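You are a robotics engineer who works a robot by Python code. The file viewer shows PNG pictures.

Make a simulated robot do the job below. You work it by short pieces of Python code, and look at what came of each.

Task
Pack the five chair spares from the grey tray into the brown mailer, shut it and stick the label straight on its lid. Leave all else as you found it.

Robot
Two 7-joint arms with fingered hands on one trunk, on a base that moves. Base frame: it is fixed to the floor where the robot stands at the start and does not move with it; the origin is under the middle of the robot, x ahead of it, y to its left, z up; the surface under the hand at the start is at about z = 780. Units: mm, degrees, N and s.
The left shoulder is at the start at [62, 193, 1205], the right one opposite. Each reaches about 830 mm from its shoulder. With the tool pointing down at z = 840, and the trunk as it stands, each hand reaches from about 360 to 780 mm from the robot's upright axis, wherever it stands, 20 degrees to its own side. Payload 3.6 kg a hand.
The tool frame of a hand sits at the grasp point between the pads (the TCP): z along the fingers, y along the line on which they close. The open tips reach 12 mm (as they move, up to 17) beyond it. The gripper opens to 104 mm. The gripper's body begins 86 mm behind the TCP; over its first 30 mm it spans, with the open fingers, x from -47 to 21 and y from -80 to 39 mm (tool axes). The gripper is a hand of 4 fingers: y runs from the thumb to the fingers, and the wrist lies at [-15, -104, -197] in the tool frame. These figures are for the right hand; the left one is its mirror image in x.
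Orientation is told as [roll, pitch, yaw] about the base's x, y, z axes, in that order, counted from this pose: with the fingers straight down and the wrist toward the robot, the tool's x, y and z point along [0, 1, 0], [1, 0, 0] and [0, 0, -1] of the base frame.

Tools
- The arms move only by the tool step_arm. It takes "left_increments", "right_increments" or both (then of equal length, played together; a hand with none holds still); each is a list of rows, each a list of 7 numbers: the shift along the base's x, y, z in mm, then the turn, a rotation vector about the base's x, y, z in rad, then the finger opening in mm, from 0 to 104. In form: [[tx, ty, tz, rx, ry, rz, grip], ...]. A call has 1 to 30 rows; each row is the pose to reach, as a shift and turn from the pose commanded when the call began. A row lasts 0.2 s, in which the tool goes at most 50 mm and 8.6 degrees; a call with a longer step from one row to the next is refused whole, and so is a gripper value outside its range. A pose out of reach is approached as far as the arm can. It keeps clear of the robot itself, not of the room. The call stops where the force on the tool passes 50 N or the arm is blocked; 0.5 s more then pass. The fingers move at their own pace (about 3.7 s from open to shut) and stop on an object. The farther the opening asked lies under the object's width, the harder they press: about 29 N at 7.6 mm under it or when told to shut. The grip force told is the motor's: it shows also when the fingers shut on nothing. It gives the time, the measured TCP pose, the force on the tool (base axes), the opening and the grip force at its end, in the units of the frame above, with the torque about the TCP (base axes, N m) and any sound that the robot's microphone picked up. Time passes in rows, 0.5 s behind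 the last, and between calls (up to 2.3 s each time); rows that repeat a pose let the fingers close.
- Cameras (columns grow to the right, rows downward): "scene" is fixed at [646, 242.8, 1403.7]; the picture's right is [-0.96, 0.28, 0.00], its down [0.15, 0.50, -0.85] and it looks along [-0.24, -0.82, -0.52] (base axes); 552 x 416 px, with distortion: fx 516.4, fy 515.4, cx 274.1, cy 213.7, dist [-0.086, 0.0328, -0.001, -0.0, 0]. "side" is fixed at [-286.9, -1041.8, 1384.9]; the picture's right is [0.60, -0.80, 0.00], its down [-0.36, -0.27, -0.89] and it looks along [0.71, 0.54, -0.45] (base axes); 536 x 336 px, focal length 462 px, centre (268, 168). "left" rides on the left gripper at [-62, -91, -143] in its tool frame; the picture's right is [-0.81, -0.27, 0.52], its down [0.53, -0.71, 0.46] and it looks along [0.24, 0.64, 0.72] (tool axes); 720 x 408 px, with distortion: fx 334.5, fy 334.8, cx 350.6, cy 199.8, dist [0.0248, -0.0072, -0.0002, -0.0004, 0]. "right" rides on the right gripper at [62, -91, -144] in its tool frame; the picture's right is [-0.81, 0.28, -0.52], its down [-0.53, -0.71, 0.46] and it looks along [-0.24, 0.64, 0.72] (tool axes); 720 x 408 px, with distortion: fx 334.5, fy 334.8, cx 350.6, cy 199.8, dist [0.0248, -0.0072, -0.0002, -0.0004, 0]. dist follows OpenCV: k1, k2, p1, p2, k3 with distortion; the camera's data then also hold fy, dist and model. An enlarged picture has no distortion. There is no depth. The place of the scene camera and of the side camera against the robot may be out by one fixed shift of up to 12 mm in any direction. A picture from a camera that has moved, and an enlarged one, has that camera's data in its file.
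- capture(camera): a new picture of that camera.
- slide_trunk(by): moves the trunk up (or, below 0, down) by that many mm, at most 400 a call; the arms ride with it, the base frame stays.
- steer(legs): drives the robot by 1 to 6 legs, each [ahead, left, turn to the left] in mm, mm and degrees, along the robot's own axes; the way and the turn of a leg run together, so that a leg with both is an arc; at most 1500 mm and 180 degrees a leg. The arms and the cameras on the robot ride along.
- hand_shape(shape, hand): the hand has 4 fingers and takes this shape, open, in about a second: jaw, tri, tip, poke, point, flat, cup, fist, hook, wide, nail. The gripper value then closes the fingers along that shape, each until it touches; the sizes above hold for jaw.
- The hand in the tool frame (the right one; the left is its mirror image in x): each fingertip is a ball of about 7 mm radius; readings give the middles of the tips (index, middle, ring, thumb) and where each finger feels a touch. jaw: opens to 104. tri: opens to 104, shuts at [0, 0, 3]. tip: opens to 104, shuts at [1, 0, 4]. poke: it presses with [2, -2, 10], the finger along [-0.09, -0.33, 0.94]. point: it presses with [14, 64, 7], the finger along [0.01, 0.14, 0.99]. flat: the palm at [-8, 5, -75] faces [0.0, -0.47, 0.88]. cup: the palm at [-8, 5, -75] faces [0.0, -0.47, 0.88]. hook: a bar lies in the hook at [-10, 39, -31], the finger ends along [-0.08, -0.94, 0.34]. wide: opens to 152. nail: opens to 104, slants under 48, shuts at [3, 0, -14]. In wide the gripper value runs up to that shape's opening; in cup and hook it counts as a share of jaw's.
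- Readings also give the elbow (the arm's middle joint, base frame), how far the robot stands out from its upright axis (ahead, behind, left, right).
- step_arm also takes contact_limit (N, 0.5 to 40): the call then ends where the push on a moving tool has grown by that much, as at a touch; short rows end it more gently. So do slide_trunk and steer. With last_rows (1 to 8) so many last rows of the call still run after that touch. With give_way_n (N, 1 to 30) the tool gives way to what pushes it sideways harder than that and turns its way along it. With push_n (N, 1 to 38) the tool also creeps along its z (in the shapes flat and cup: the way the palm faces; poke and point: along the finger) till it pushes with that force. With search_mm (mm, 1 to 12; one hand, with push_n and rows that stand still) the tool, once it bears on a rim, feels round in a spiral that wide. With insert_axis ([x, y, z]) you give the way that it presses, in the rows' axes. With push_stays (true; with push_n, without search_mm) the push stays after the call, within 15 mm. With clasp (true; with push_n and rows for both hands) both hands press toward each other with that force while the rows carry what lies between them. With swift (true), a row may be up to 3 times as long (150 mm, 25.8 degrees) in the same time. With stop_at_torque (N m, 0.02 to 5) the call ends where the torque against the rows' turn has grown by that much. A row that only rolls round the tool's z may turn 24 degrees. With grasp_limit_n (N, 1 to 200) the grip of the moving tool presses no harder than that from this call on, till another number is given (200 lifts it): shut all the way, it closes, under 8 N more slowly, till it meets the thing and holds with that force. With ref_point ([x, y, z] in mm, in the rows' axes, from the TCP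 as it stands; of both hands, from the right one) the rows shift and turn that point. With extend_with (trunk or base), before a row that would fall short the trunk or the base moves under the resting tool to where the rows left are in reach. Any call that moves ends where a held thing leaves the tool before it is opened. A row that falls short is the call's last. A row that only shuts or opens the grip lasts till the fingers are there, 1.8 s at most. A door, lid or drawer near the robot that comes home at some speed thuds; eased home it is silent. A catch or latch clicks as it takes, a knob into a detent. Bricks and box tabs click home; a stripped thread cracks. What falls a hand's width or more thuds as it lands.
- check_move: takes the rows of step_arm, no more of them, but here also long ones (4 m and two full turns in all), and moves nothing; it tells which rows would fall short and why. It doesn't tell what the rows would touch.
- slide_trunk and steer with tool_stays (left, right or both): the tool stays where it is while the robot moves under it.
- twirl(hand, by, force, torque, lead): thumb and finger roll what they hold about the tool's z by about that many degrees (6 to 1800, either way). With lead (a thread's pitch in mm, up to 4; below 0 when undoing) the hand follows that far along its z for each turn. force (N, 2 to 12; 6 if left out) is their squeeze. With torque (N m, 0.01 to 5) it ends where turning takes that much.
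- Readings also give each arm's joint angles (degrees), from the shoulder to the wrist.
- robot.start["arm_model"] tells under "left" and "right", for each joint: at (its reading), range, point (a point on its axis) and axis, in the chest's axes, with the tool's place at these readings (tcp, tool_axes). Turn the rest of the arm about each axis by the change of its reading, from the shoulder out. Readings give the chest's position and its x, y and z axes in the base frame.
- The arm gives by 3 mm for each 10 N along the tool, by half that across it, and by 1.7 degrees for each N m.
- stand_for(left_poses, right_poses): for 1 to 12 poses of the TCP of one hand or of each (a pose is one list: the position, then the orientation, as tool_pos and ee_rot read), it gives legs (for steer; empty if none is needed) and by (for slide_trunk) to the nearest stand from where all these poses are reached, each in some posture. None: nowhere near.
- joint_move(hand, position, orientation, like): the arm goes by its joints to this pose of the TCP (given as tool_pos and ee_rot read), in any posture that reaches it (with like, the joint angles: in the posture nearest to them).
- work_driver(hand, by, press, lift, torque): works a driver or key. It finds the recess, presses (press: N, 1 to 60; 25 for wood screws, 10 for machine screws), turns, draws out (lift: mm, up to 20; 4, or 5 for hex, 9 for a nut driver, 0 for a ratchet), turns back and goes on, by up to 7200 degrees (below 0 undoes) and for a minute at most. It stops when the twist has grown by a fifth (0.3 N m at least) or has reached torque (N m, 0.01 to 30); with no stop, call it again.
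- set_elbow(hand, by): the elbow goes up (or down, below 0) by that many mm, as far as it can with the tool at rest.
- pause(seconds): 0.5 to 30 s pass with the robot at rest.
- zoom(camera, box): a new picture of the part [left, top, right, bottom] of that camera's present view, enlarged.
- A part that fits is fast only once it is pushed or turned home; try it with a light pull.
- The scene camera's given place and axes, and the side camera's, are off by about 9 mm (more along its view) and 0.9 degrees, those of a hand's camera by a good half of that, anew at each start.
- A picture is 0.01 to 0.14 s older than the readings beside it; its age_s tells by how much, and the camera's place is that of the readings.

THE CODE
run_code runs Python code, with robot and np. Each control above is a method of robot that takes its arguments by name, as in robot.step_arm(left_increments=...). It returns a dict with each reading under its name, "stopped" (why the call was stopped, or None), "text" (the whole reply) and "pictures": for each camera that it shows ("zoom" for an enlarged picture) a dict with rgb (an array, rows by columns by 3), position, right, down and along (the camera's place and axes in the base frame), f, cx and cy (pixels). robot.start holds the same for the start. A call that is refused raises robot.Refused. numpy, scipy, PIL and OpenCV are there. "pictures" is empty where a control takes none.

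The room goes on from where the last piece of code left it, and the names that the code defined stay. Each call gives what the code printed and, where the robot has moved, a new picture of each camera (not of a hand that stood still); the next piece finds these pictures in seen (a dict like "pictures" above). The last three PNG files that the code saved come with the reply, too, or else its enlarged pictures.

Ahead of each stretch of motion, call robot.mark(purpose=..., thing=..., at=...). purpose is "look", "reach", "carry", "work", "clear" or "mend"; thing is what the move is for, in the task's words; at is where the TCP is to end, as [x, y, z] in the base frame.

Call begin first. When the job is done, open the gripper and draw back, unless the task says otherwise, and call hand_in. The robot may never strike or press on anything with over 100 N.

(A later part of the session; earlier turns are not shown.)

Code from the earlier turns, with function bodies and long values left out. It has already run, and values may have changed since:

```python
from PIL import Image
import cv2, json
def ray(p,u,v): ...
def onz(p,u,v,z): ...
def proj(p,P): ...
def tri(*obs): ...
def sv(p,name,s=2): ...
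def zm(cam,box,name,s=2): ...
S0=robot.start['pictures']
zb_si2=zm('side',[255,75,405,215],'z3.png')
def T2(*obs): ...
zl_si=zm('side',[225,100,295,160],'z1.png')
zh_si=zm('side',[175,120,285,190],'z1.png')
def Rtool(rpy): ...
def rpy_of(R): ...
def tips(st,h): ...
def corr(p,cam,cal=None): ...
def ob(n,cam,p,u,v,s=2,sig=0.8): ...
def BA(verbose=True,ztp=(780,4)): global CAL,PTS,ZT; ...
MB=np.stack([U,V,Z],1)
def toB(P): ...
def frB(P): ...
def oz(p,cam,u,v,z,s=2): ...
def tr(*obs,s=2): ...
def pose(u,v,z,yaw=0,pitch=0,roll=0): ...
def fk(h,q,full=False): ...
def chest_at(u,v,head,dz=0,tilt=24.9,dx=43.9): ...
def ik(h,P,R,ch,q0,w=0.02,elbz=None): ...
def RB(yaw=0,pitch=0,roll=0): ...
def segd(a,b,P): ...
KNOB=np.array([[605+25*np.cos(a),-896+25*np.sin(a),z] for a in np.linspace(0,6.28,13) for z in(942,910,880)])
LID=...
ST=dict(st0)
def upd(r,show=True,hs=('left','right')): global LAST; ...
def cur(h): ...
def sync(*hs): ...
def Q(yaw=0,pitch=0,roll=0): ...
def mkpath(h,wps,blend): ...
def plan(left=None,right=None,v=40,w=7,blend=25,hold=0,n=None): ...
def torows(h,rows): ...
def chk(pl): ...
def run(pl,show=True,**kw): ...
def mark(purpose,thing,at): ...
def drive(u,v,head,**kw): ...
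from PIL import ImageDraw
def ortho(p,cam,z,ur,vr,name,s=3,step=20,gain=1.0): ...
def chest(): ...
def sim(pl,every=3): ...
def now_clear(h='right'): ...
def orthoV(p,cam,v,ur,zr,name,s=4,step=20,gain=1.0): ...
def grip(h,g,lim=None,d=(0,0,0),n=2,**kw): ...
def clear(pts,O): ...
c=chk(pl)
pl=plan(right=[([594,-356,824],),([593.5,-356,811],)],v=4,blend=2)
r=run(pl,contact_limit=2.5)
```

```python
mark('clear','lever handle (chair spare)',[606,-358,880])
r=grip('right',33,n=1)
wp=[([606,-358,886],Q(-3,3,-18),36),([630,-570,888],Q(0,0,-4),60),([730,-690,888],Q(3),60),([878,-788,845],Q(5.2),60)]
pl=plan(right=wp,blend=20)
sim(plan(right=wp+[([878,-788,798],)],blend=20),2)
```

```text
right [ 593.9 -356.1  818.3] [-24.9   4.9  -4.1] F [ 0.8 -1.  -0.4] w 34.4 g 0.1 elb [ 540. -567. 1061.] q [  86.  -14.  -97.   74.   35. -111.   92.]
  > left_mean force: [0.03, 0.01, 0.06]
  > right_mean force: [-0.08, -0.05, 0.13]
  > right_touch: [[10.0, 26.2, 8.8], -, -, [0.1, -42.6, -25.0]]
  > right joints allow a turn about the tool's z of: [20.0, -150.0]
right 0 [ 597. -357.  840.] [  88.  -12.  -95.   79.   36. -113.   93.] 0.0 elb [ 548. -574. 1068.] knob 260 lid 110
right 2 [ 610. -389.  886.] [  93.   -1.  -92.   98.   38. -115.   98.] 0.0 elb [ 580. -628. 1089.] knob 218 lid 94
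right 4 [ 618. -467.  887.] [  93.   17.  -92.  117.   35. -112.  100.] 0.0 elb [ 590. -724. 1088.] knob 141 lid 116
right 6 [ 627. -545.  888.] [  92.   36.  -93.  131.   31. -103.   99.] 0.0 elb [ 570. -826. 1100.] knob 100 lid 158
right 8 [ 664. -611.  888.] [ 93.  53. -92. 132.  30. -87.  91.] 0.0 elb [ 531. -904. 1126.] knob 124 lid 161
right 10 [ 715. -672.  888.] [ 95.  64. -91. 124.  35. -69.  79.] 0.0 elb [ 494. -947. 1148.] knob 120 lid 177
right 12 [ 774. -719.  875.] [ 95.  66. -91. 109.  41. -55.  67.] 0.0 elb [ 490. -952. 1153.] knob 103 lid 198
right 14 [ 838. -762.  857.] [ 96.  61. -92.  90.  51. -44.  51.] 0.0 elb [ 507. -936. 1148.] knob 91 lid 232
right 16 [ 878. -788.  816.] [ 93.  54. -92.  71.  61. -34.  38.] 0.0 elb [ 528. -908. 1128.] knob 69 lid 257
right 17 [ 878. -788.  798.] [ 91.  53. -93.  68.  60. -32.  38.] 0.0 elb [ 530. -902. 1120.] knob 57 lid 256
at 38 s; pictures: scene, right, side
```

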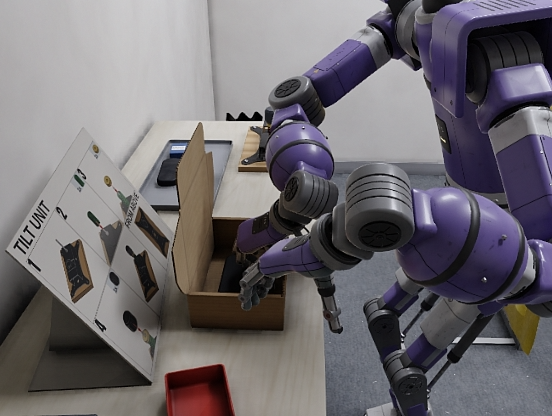

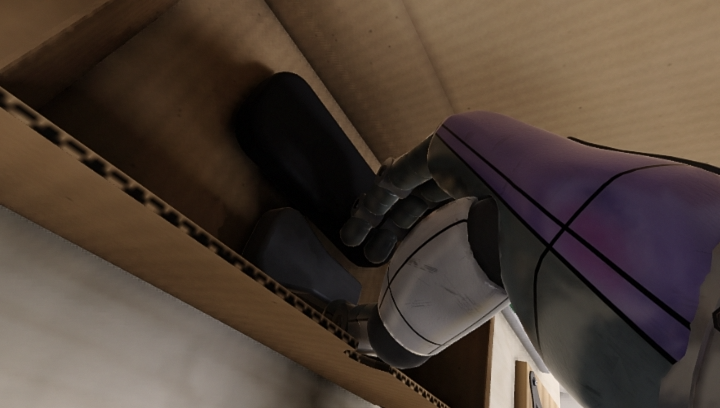

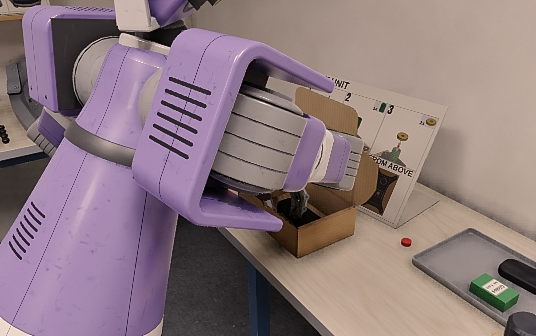

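```python
sync('right')
wp=[([607,-358,886],Q(-3,3,-18),33),([630,-570,888],Q(0,0,-4),60),([730,-690,888],Q(3,-1),60),([878,-788,835],Q(5.2,-3),60)]
mark('reach','second arm pad (chair spare)',[878,-788,799])
r=run(plan(right=wp,blend=20));now_clear()
p=robot.capture(camera='right')['pictures']['right']
ortho(p,'right',802,(820,950),(-880,-700),'z1.png',s=5,step=10,gain=1.6)
y1=zm('left',[340,0,680,200],'z2.png',1.5);ortho(y1,'left',801,(540,720),(-470,-210),'z3.png',s=4,step=10,gain=1.6)
```

```text
right [ 877.3 -789.6  834.2] [-0.  -2.7  5.4] F [ 0.1 -0.1 -0.1] w 58.5 g 0.1 elb [ 527. -915. 1158.] q [ 103.   56. -106.   76.   58.  -30.   47.]
  > right joints allow a turn about the tool's z of: [100.0, 0.0]
knob 84 lid 260
at 42 s; pictures: scene, right, side, z1.png, z2.png, z3.png
```

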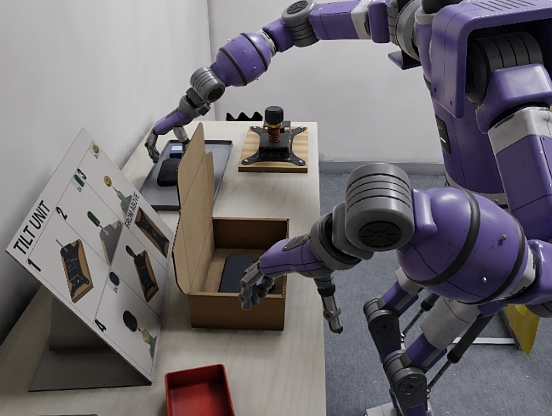

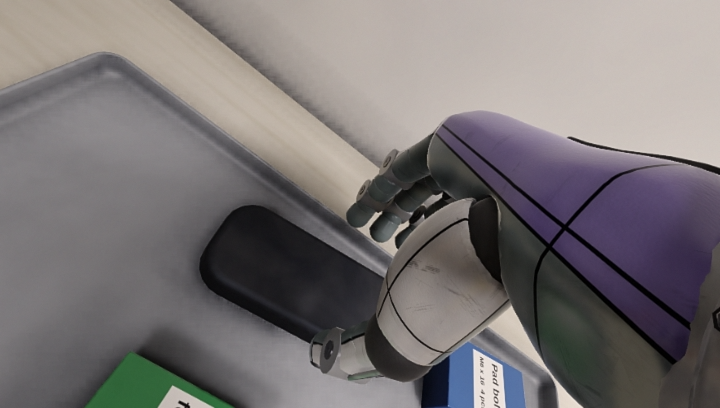

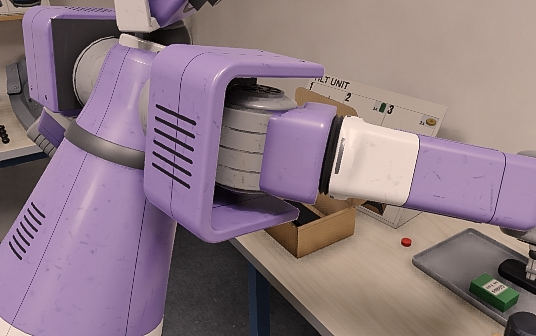

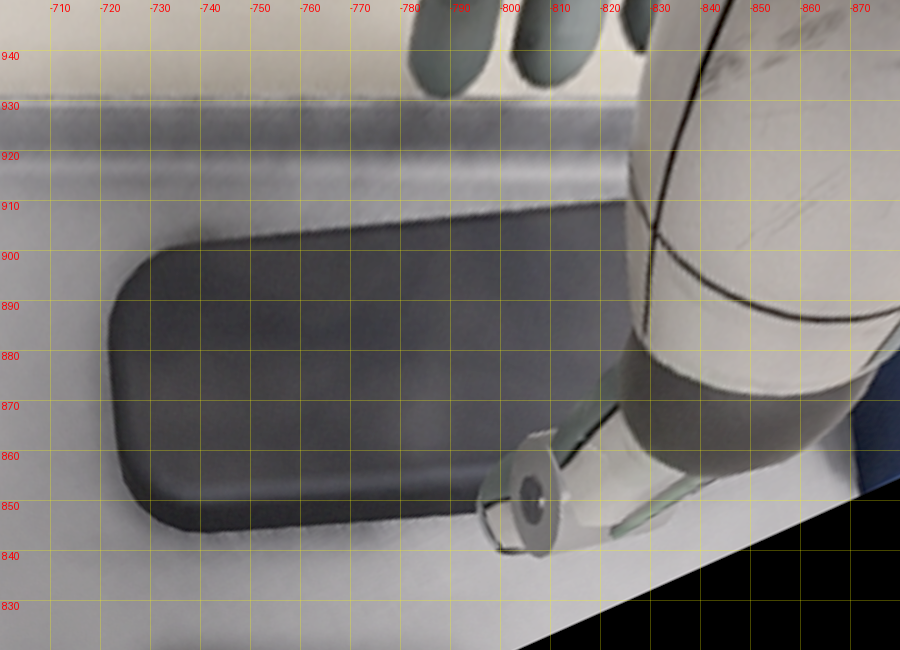

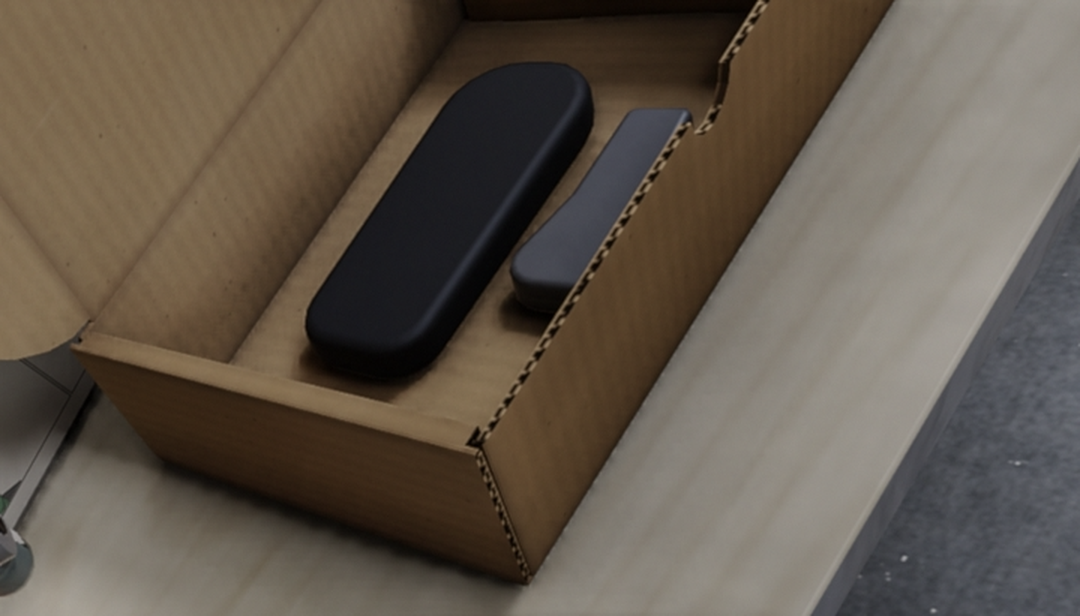

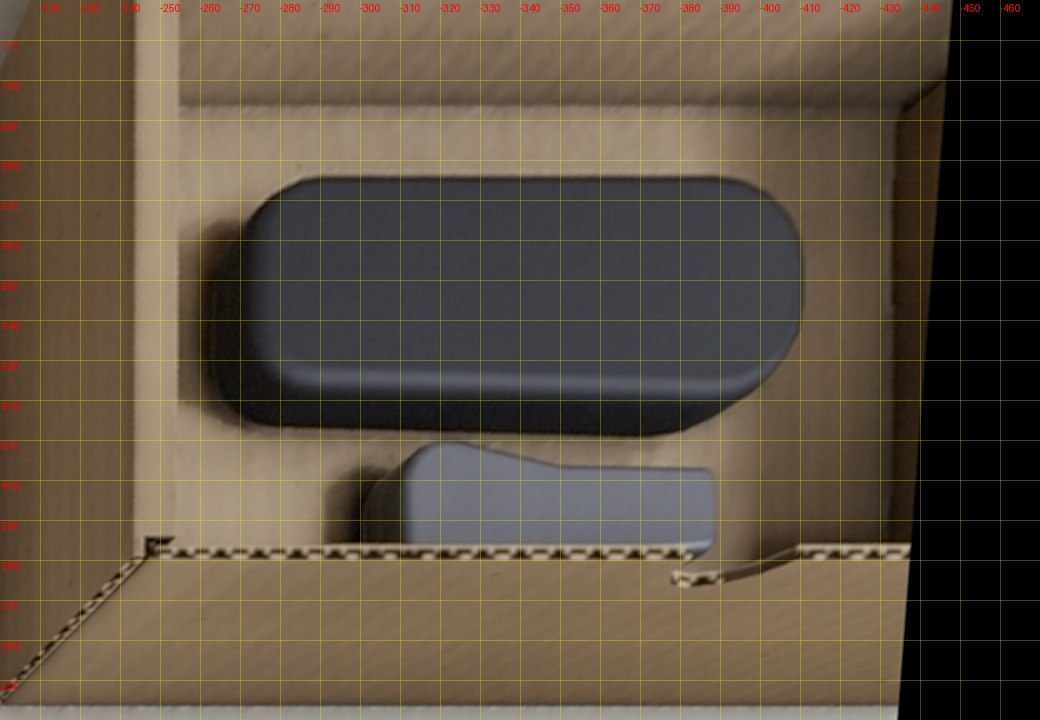

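```python
sync('right')
r=run(plan(right=[([879.3,-789,815],),([879.3,-789,798.3],)],v=12,blend=3),contact_limit=5)
if not r['stopped']:
    r=grip('right',40,16,n=4);print(r['right_fingertips'])
```

```text
right [ 879.  -787.5  800.1] [-0.1 -2.8  5.3] F [-0.9 -0.3 -0.5] w 58.5 g 0.3 elb [ 534. -903. 1137.] q [  98.   53. -106.   70.   56.  -26.   49.]
  > right joints allow a turn about the tool's z of: [100.0, 0.0]
right [ 880.  -788.9  798. ] [-0.1 -2.8  5.3] F [0.3 0.3 0.4] w 49.5 g 16.0 elb [ 534. -903. 1137.] q [  98.   53. -106.   70.   56.  -26.   49.]
  > left_mean force: [-0.19, 0.15, 0.13]
  > right_mean force: [-0.2, 0.09, 0.14]
  > right_touch: [[6.0, 28.0, 4.0], [-10.3, 28.6, 3.6], [-28.5, 26.9, -0.6], [-0.1, -28.4, 3.6]]
  > right joints allow a turn about the tool's z of: [100.0, 0.0]
[[5.9, 32.8, 3.7], [-11.7, 33.3, 3.9], [-27.9, 32.3, -0.1], [0.6, -33.2, 2.8]]
at 45 s; pictures: scene, right, side
```

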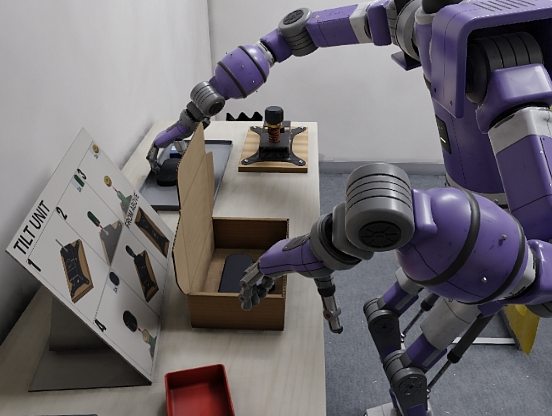

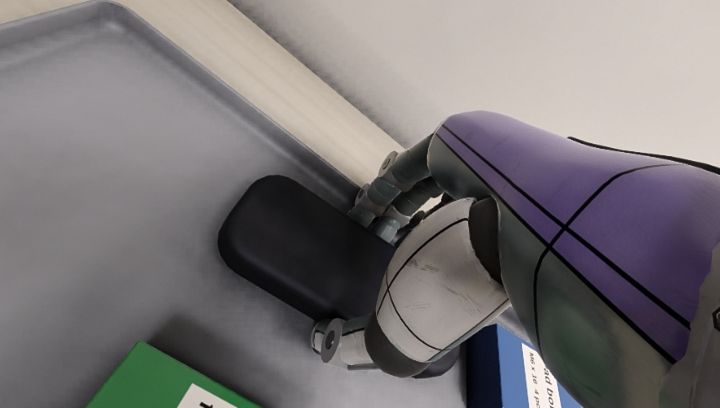

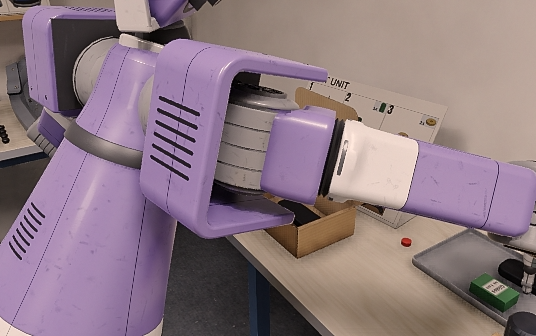

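```python
def minclear(pl,h='right'):
    q=np.array(ST[h+'_joint angles']);k=[];l=[];E=[]
    for p,R,g in pl[h]:
        q,e,pts=ik(h,frB(p),MB@R,chest(),q);k.append(clear(pts,KNOB));l.append(clear(pts,LID));E.append(e)
    print('min knob',min(k),'min lid',min(l),'err',round(max(E),1));return min(k),min(l)
def safe(pl,lim=18): return min(minclear(pl))>lim and 'every row' in chk(pl)['text']
sync('right')
pl=plan(right=[([876,-787,855],),([730,-700,892],Q(3,-3)),([628,-620,894],Q(0,-3)),([627,-338,893],Q(0,-4)),([642,-338,832],Q(0,-4.5))],blend=20)
if safe(pl):
    mark('carry','second arm pad (chair spare)',[643,-338,818])
    r=run(pl)
    if not r['stopped']:
        sync('right');r=run(plan(right=[([643,-338,812],)],v=4),contact_limit=3)
        y1=zm('left',[340,0,680,200],'z1.png',1.5)
```

```text
min knob 74 min lid 93 err 0.0
19 rows: every row is in reach
right fingertips at the last pose, as now bent (base frame): [[526.0, -538.0, 831.0], [520.0, -554.0, 831.0], [514.0, -570.0, 835.0], [462.0, -520.0, 827.0]]
right [ 642.3 -336.   834.8] [-0.3 -4.7 -0.1] F [-0.1  0.6 -0.5] w 49.0 g 16.6 elb [ 577. -631. 1078.] q [  92.   -1. -101.   92.   27.  -94.  108.]
  > right_touch: [[5.5, 28.1, 3.7], [-11.1, 27.4, 3.8], [-27.4, 27.5, -0.5], [-0.4, -27.6, 3.7]]
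  > right joints allow a turn about the tool's z of: [70.0, -80.0]
right [ 642.8 -339.6  817.1] [-0.2 -4.6 -0.2] F [0.7 0.7 0.4] w 49.1 g 16.0 elb [ 571. -632. 1065.] q [  90.   -0. -102.   91.   25.  -92.  108.]
  > right_touch: [[5.9, 27.5, 3.9], [-10.8, 28.0, 3.9], [-27.9, 28.3, -0.3], [0.3, -28.0, 3.3]]
  > right joints allow a turn about the tool's z of: [70.0, -90.0]
  > stopped in row 7 (right hand): the force on the tool changed by as much as was asked; the commanded pose now lies on the row's line, as far along as the tool got
STOPPED stopped in row 7 (right hand): the force on the tool changed by as much as was asked; the commanded pose now lies on the row's line, as far along as the tool got
at 51 s; pictures: scene, right, side, z1.png
```

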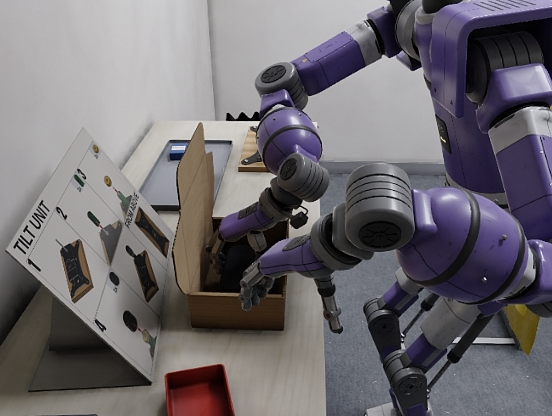

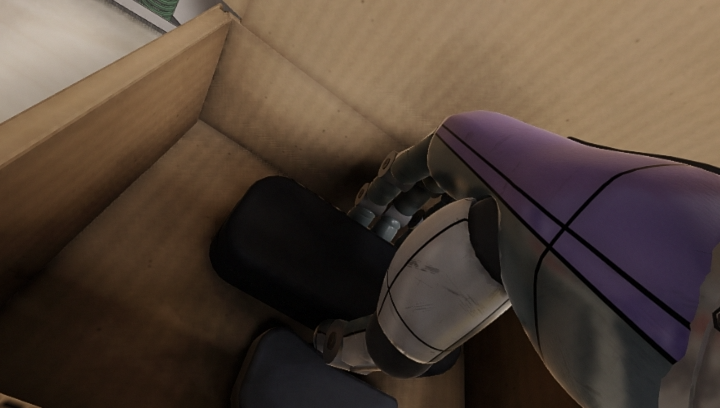

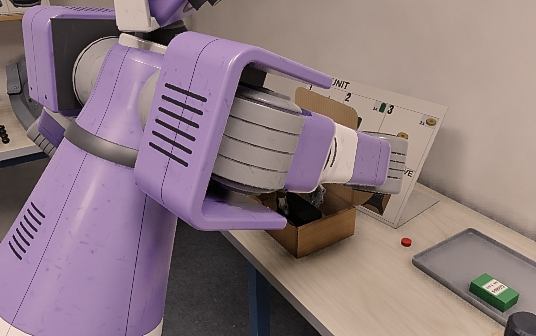

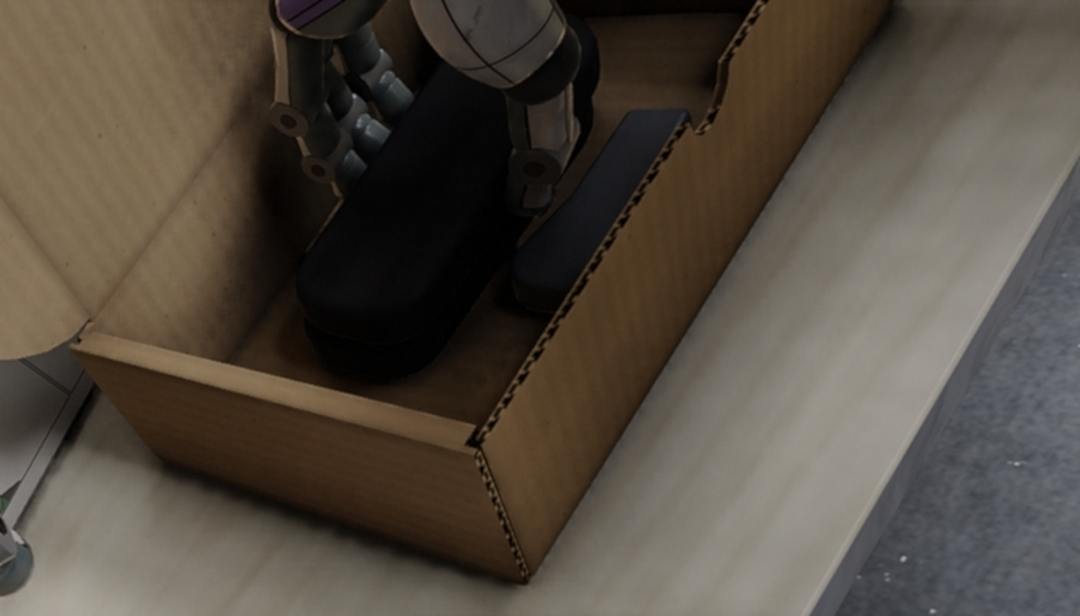

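```python
mark('clear','second arm pad (chair spare)',[636,-339,882])
r=grip('right',58,n=1);sync('right')
wp=[([635,-339,884],Q(0,-4),58),([628,-570,886],Q(0,-2),54),([690,-660,882],Q(0),54),([786,-759,845],Q(-.5),54),([786,-759,826],Q(-.5),54)]
pl=plan(right=wp,blend=20)
if safe(plan(right=wp+[([786,-759,801],)],blend=20),12):
    mark('reach','green box of glides (chair spare)',[786,-759,802])
    r=run(pl);now_clear()
    p=robot.capture(camera='right')['pictures']['right']
    ortho(p,'right',807,(720,850),(-840,-690),'z1.png',s=5,step=10,gain=1.3)
    y1=zm('left',[340,0,680,200],'z2.png',1.5);ortho(y1,'left',822,(540,720),(-470,-210),'z2.png',s=4,step=10,gain=1.6)
```

```text
right [ 642.7 -339.7  816.9] [-0.2 -4.7 -0.2] F [0. 0. 0.] w 57.7 g 0.1 elb [ 571. -632. 1065.] q [  90.   -0. -102.   91.   25.  -92.  108.]
  > left_mean force: [-0.13, -0.11, 0.06]
  > right_mean force: [0.08, -0.08, 0.46]
  > right joints allow a turn about the tool's z of: [70.0, -90.0]
min knob 47 min lid 92 err 0.0
16 rows: every row is in reach
right fingertips at the last pose, as now bent (base frame): [[524.0, -984.0, 797.0], [518.0, -1000.0, 797.0], [513.0, -1016.0, 801.0], [453.0, -964.0, 799.0]]
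right [ 785.9 -757.9  825.8] [ 0.1  0.  -0.4] F [ 0.6  0.1 -0.2] w 53.9 g 0.1 elb [ 493. -951. 1156.] q [  98.   65. -103.  101.   37.  -46.   73.]
  > right joints allow a turn about the tool's z of: [150.0, -20.0]
knob 65 lid 215
at 56 s; pictures: scene, right, side, z1.png, z2.png
```

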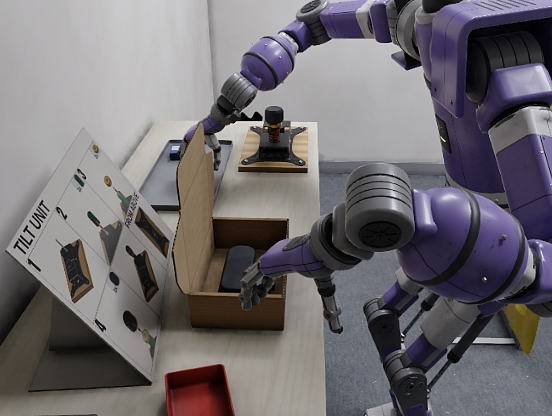

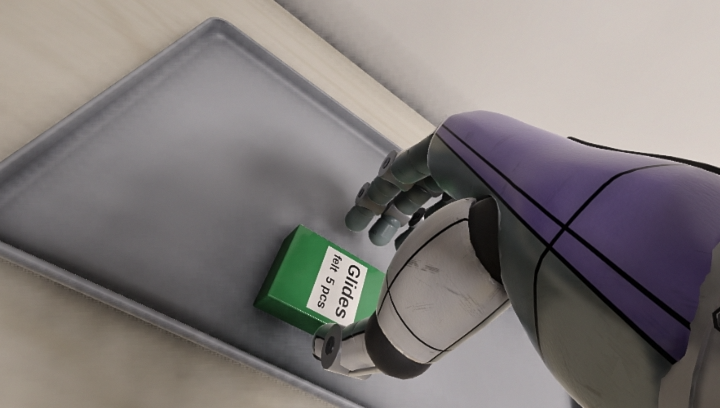

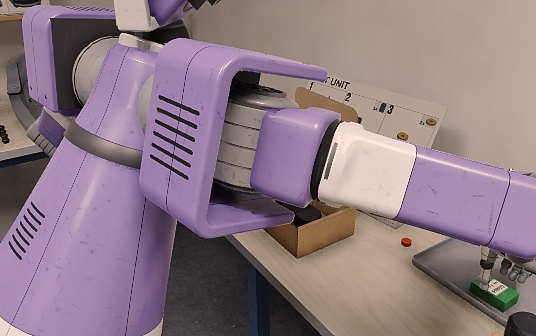

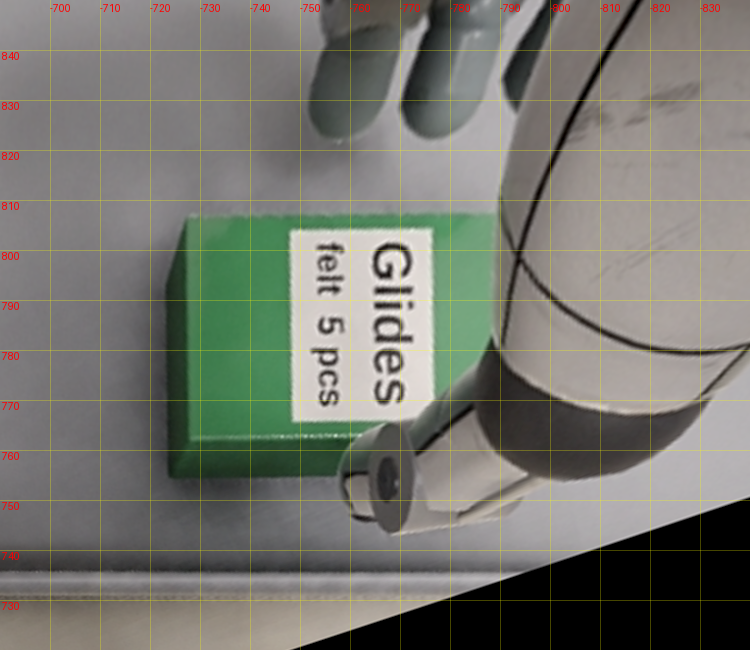

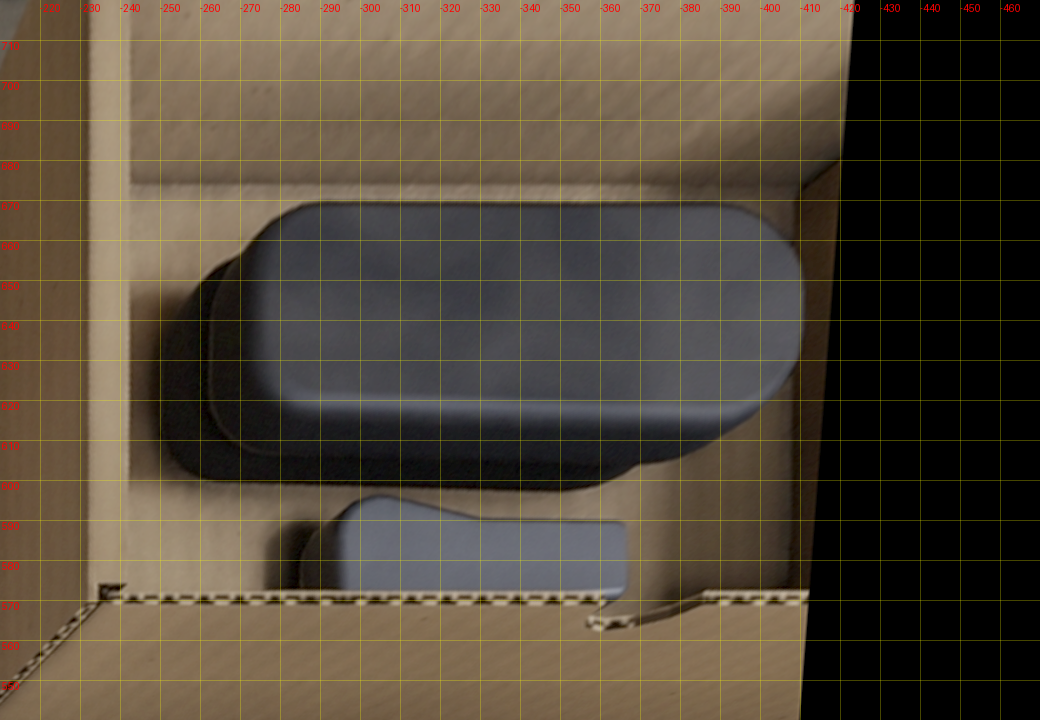

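```python
sync('right')
r=run(plan(right=[([785.7,-758,801.5],Q(0))],v=14))
r=grip('right',33,12,n=4);print(r['right_fingertips'])
if 38<r['right_gripper_width']<47 and r['right_grasp_force']>8:
    zg=r['right_tool_pos'][2];sync('right')
    pl=plan(right=[([783,-757,860],),([690,-665,890],),([630,-590,892],),([628,-300,892],),([642,-299,853],Q(0,-1))],blend=20)
    if safe(pl):
        mark('carry','green box of glides (chair spare)',[643,-299,839])
        r=run(pl)
        if not r['stopped']:
            sync('right');r=run(plan(right=[([642.5,-299,833],)],v=4),contact_limit=3)
            y1=zm('left',[340,0,680,200],'z1.png',1.5)
```

```text
right [ 784.8 -758.4  801.8] [ 0.1  0.  -0.4] F [-0.2 -1.   0.5] w 53.9 g 0.1 elb [ 495. -944. 1141.] q [  94.   63. -102.   98.   34.  -44.   76.]
  > right joints allow a turn about the tool's z of: [140.0, -20.0]
right [ 784.9 -758.4  802.2] [ 0.1 -0.1 -0.4] F [ 1.  -0.1 -0.3] w 38.9 g 12.1 elb [ 495. -945. 1142.] q [  94.   63. -102.   98.   34.  -44.   76.]
  > left_mean force: [-0.12, -0.07, -0.1]
  > right_mean force: [-0.16, 0.16, 0.23]
  > right_touch: [[5.7, 22.3, 3.6], [-11.2, 21.1, 4.2], [-27.1, 19.7, -0.3], [1.4, -23.6, 3.1]]
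  > right joints allow a turn about the tool's z of: [140.0, -20.0]
[[6.8, 27.0, 4.2], [-10.4, 26.3, 3.7], [-27.9, 26.1, 0.5], [0.8, -28.0, 2.7]]
min knob 63 min lid 87 err 0.0
17 rows: every row is in reach
right fingertips at the last pose, as now bent (base frame): [[533.0, -500.0, 849.0], [527.0, -515.0, 849.0], [521.0, -531.0, 853.0], [480.0, -486.0, 850.0]]
right [ 641.9 -296.6  854.7] [ 0.  -0.6  0.1] F [-0.1  0.1 -0.5] w 40.1 g 12.3 elb [ 565. -600. 1081.] q [ 91.  -6. -94.  84.  29. -94. 101.]
  > right_touch: [[5.2, 22.1, 3.1], [-10.6, 21.1, 4.4], [-26.8, 22.0, 0.4], [0.3, -22.2, 3.6]]
  > right joints allow a turn about the tool's z of: [40.0, -150.0]
right [ 642.  -301.1  840.8] [ 0.1 -0.7  0.1] F [0.4 1.3 0.6] w 40.3 g 11.8 elb [ 558. -606. 1060.] q [ 87.  -6. -92.  83.  25. -94.  99.]
  > right_touch: [[5.9, 22.4, 4.9], [-10.0, 20.7, 4.3], [-26.8, 21.7, -0.2], [-1.4, -23.5, 2.7]]
  > right joints allow a turn about the tool's z of: [40.0, -150.0]
  > stopped in row 7 (right hand): the force on the tool changed by as much as was asked; the commanded pose now lies on the row's line, as far along as the tool got
STOPPED stopped in row 7 (right hand): the force on the tool changed by as much as was asked; the commanded pose now lies on the row's line, as far along as the tool got
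at 65 s; pictures: scene, right, side, z1.png
```

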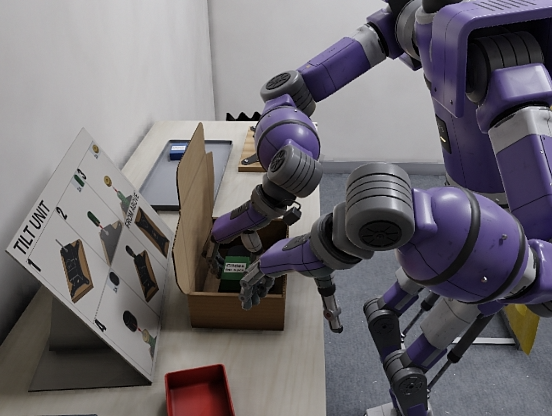

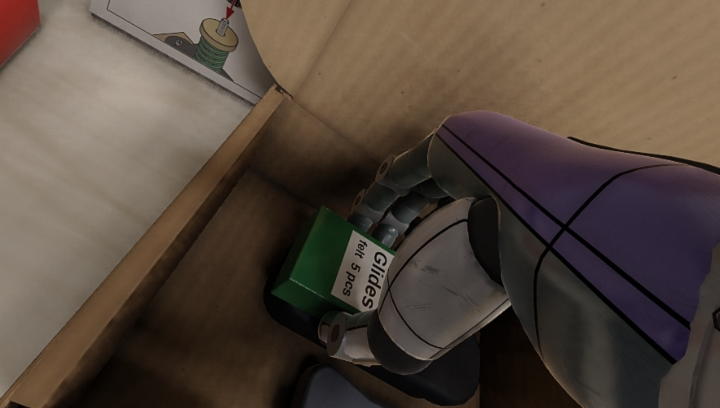

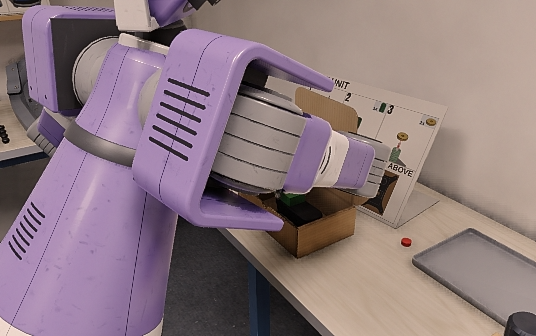

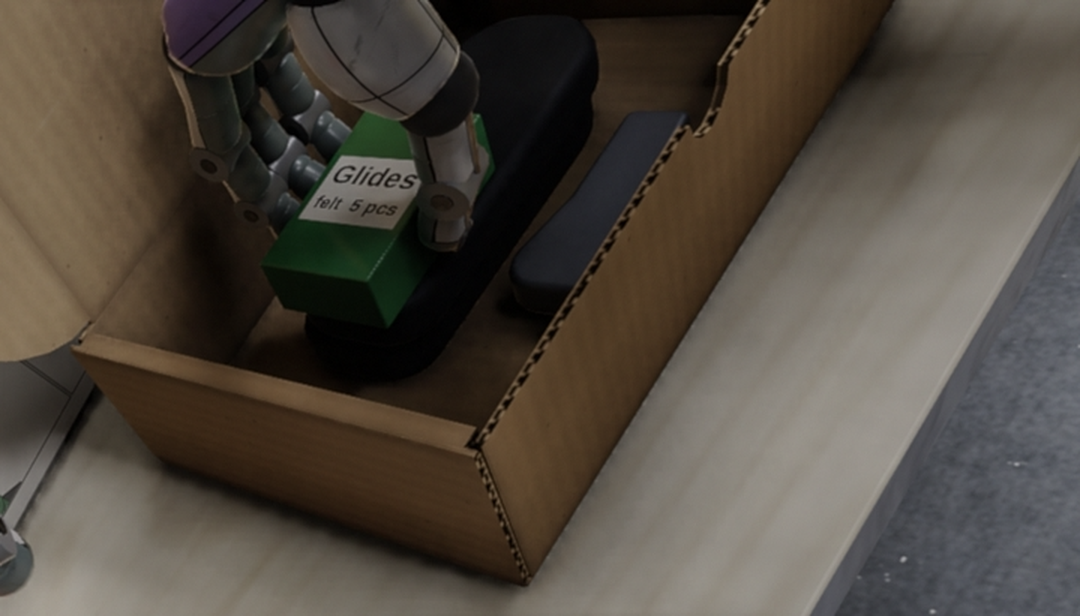

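```python
mark('clear','green box of glides (chair spare)',[636,-301,884])
r=grip('right',52,n=1);sync('right')
wp=[([636,-301,886],Q(0,-1),52),([628,-570,888],Q(0,-1),52),([730,-710,890],Q(3,-1),52),([881,-912,850],Q(5.5,-1),52),([881,-912,828],Q(5.5,-1),52)]
pl=plan(right=wp,blend=20)
if safe(plan(right=wp+[([881,-912,802],)],blend=20),12):
    mark('reach','blue box of bolts (chair spare)',[881,-912,803])
    r=run(pl);now_clear()
    p=robot.capture(camera='right')['pictures']['right']
    ortho(p,'right',809,(820,950),(-1000,-850),'z1.png',s=5,step=10,gain=1.3)
    y1=zm('left',[340,0,680,200],'z2.png',1.5);ortho(y1,'left',846,(540,720),(-470,-210),'z2.png',s=4,step=10,gain=1.6)
```

```text
right [ 641.9 -300.9  840.4] [ 0.1 -0.7  0.1] F [ 0.3 -0.3 -1.3] w 51.0 g 0.0 elb [ 558. -606. 1060.] q [ 87.  -6. -92.  83.  25. -94.  99.]
  > left_mean force: [-0.39, 0.08, 0.22]
  > right_mean force: [-0.06, 0.19, 0.76]
  > right joints allow a turn about the tool's z of: [40.0, -150.0]
min knob 54 min lid 90 err 0.0
21 rows: every row is in reach
right fingertips at the last pose, as now bent (base frame): [[560.0, -1155.0, 798.0], [557.0, -1172.0, 798.0], [553.0, -1188.0, 802.0], [494.0, -1146.0, 798.0]]
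right [ 881.7 -910.5  828.1] [-0.3 -0.9  5.6] F [ 0.1  0.3 -0.8] w 51.7 g 0.0 elb [ 507. -931. 1132.] q [ 91.  59. -87.  55.  90. -30.  -1.]
  > right joints allow a turn about the tool's z of: [0.0, 0.0]
knob 76 lid 372
at 70 s; pictures: scene, right, side, z1.png, z2.png
```

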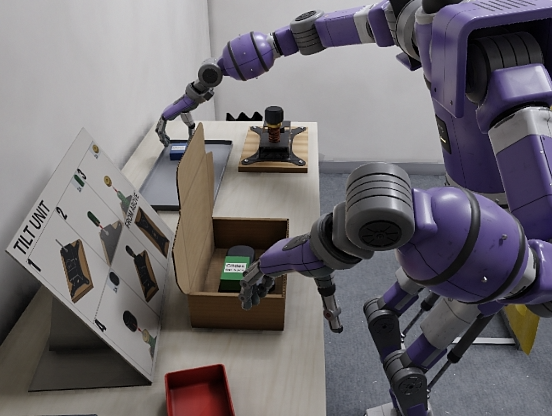

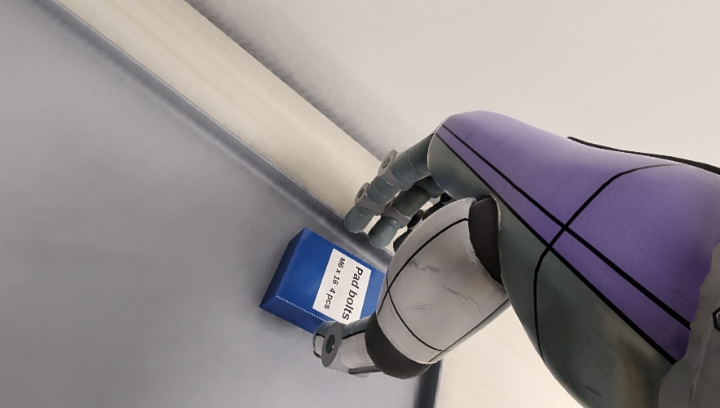

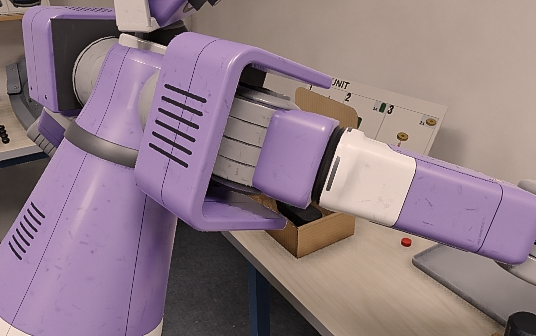

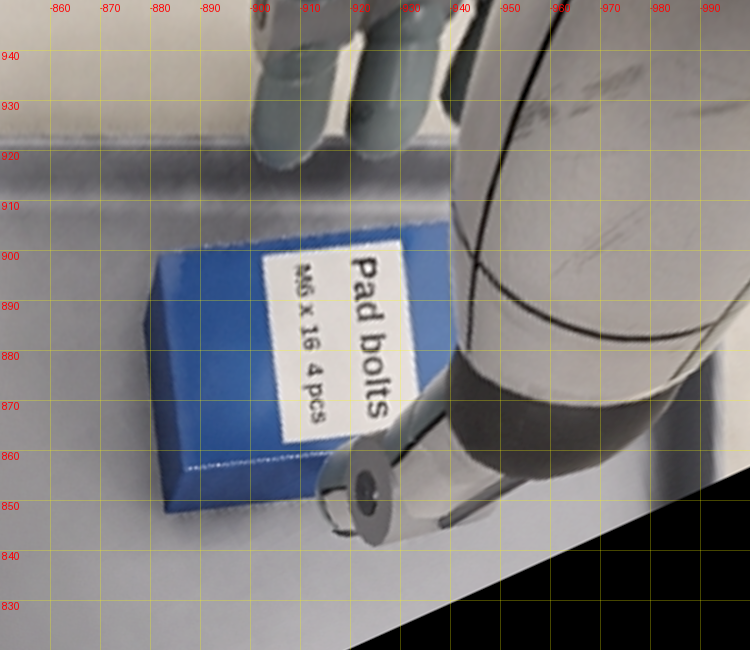

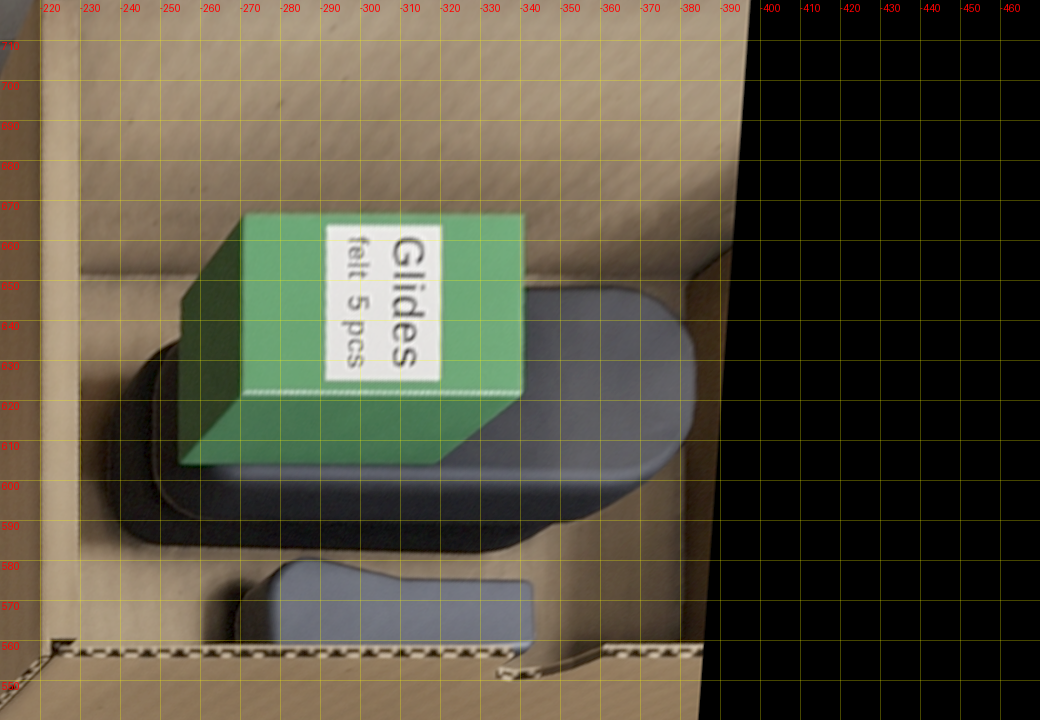

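```python
sync('right')
r=run(plan(right=[([881.6,-914,802.5],Q(6.6,-1))],v=14))
r=grip('right',33,13,n=4);print(r['right_fingertips'])
if 37<r['right_gripper_width']<47 and r['right_grasp_force']>8:
    off=-884.5-cur('right')[0][1];vt=-345-off;print('vt',vt);sync('right')
    pl=plan(right=[([876,-910,860],),([730,-710,892],Q(3,-1)),([630,-600,894],Q(0,-1)),([630,vt-2,894],),([642,vt-1,856],Q(0,-1.5))],blend=16)
    if safe(pl):
        mark('carry','blue box of bolts (chair spare)',[643,vt,841])
        r=run(pl)
        if not r['stopped']:
            sync('right');r=run(plan(right=[([643,vt,834],)],v=4),contact_limit=3)
```

```text
right [ 881.2 -915.6  802.1] [ 0.  -1.   6.8] F [-0.1  0.5 -0.2] w 51.7 g 0.0 elb [ 512. -921. 1111.] q [ 86.  56. -84.  49.  97. -29. -11.]
  > right joints allow a turn about the tool's z of: [0.0, 0.0]
right [ 881.3 -915.6  802.1] [ 0.  -1.   6.8] F [ 0.4 -0.5  0.2] w 40.5 g 12.6 elb [ 512. -921. 1111.] q [ 86.  56. -84.  49.  97. -29. -11.]
  > left_mean force: [0.2, -0.21, 0.07]
  > right_mean force: [-0.03, 0.06, -0.01]
  > right_touch: [[6.3, 22.3, 3.1], [-10.3, 20.5, 3.7], [-26.7, 20.8, 1.3], [0.8, -23.4, 2.5]]
  > right joints allow a turn about the tool's z of: [0.0, 0.0]
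[[5.6, 27.3, 4.1], [-10.9, 27.5, 3.5], [-27.4, 26.4, 0.2], [1.1, -28.1, 3.1]]
vt -376.1012923762637
min knob 72 min lid 99 err 0.0
19 rows: every row is in reach
right fingertips at the last pose, as now bent (base frame): [[507.0, -573.0, 853.0], [502.0, -589.0, 853.0], [495.0, -604.0, 857.0], [454.0, -559.0, 852.0]]
right [ 640.3 -375.8  857. ] [ 0.2 -1.5  0. ] F [-1.5 -0.1 -0.4] w 39.9 g 13.0 elb [ 575. -678. 1066.] q [ 88.   8. -93. 103.  26. -98. 102.]
  > right_touch: [[5.9, 21.8, 4.5], [-10.5, 20.4, 3.8], [-26.9, 21.2, -0.1], [0.4, -23.1, 3.3]]
  > right joints allow a turn about the tool's z of: [90.0, -80.0]
right [ 643.6 -377.7  841.3] [ 0.3 -1.5  0. ] F [-0.5  1.1  1.8] w 40.0 g 13.6 elb [ 575. -678. 1060.] q [ 87.   8. -93. 101.  24. -96. 102.]
  > right_touch: [[6.2, 22.3, 2.6], [-10.7, 20.3, 4.3], [-27.0, 21.0, 0.1], [0.3, -22.5, 3.0]]
  > right joints allow a turn about the tool's z of: [90.0, -80.0]
  > stopped in row 7 (right hand): the force on the tool changed by as much as was asked; the commanded pose now lies on the row's line, as far along as the tool got
STOPPED stopped in row 7 (right hand): the force on the tool changed by as much as was asked; the commanded pose now lies on the row's line, as far along as the tool got
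at 79 s; pictures: scene, right, side
```

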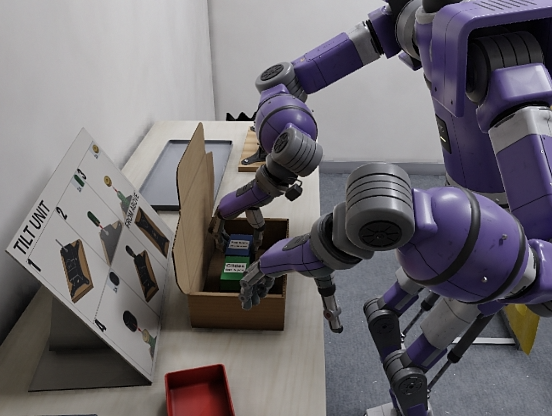

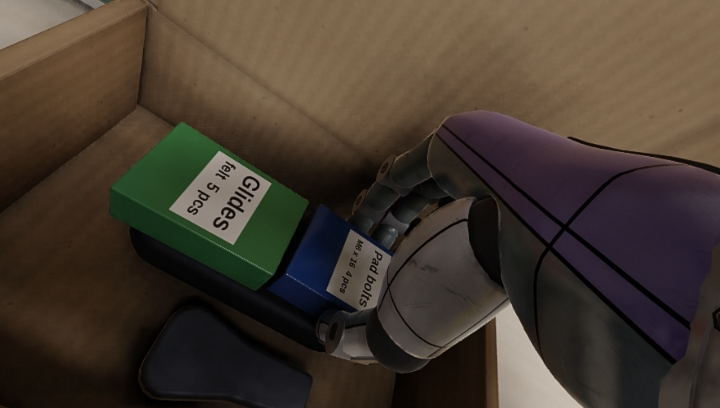

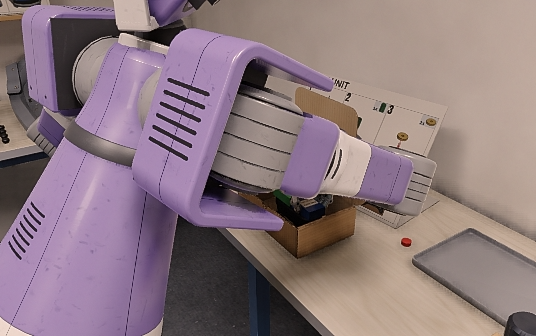

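```python
mark('clear','blue box of bolts (chair spare)',[630,-400,930])
r=grip('right',52,n=1);sync('right')
pl=plan(right=[([638,-378,880],Q(0,-2),52),([630,-410,950],Q(5,-8,10),60)],blend=15)
if safe(pl): r=run(pl)
def orthoU(p,cam,u,vr,zr,name,s=4,step=10,gain=1.0):
    q=corr(p,cam);vs=np.arange(vr[1],vr[0],-1/s);zs=np.arange(zr[1],zr[0],-1/s)
    ZZ,VV=np.meshgrid(zs,vs,indexing='ij');P=frB(np.stack([np.full(VV.size,u),VV.ravel(),ZZ.ravel()],1))
    m=proj(q,P).reshape(VV.shape+(2,)).astype(np.float32)
    im=cv2.remap(p['rgb'],m[...,0],m[...,1],cv2.INTER_CUBIC)
    im=Image.fromarray((255*(im/255.)**(1/gain)).astype(np.uint8));d=ImageDraw.Draw(im,'RGBA')
    for z in range(int(np.ceil(zr[0]/step))*step,zr[1],step): y=(zr[1]-z)*s;d.line([0,y,im.width,y],fill=(255,255,0,70));d.text((2,y),str(z),fill=(255,0,0))
    for v in range(int(np.ceil(vr[0]/step))*step,vr[1],step): x=(vr[1]-v)*s;d.line([x,0,x,im.height],fill=(255,255,0,70));d.text((x,2),str(v),fill=(255,0,0))
    im.save(name)
orthoU(zb_si2,'side',708.5,(-530,-150),(840,1090),'z1.png',s=3.5)
y1=zm('left',[230,0,450,135],'z2.png',1.5);orthoU(y1,'left',708,(-300,-150),(840,1020),'z2.png',s=5)
print('label',[oz(zl_si,'side',u,v,856.3) for u,v in [(270,276),(433,354),(746,251),(580,181)]],'lip',[oz(zl_si,'side',u,v,855.8) for u,v in [(532,344),(550,339),(314,246)]])
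print('pin',oz(S0['left'],'left',828,315,790),[oz(S0['left'],'left',808,284,z) for z in (820,840,860)],'post',oz(S0['left'],'left',662,378,792),tr((zh_si,'side',95,140),(S0['left'],'left',655,372)))
```

```text
right [ 644.  -377.6  841.5] [ 0.3 -1.5 -0. ] F [ 0.6 -0.6 -0.6] w 50.2 g 0.0 elb [ 575. -681. 1058.] q [ 87.   9. -94. 101.  24. -96. 102.]
  > left_mean force: [0.13, -0.13, -0.03]
  > right_mean force: [-0.11, 0.25, 0.37]
  > right joints allow a turn about the tool's z of: [90.0, -80.0]
min knob 132 min lid 98 err 0.0
4 rows: every row is in reach
right fingertips at the last pose, as now bent (base frame): [[490.0, -598.0, 951.0], [486.0, -615.0, 948.0], [483.0, -631.0, 949.0], [425.0, -588.0, 942.0]]
right [ 629.  -411.8  950. ] [ 9.7 -8.2  4.8] F [-0.1  0.5  0.5] w 58.4 g 0.2 elb [ 591. -745. 1097.] q [  93.   21.  -87.  126.   24. -101.  103.]
  > right joints allow a turn about the tool's z of: [70.0, -80.0]
label [array([738.99, 120.68, 856.3 ]), array([746.83,  44.14, 856.3 ]), array([861.97,  60.31, 856.3 ]), array([853.85, 136.03, 856.3 ])] lip [array([773.82,  36.  , 855.8 ]), array([779.89,  36.29, 855.8 ]), array([761.94, 135.34, 855.8 ])]
pin [618.71 138.34 790.  ] [array([619.53, 137.67, 820.  ]), array([600.91, 130.36, 840.  ]), array([582.28, 123.04, 860.  ])] post [613.51 254.91 792.  ] (array([610.8 , 251.22, 806.  ]), [1.7, 1.7])
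at 82 s; pictures: scene, right, side, z1.png, z2.png
```

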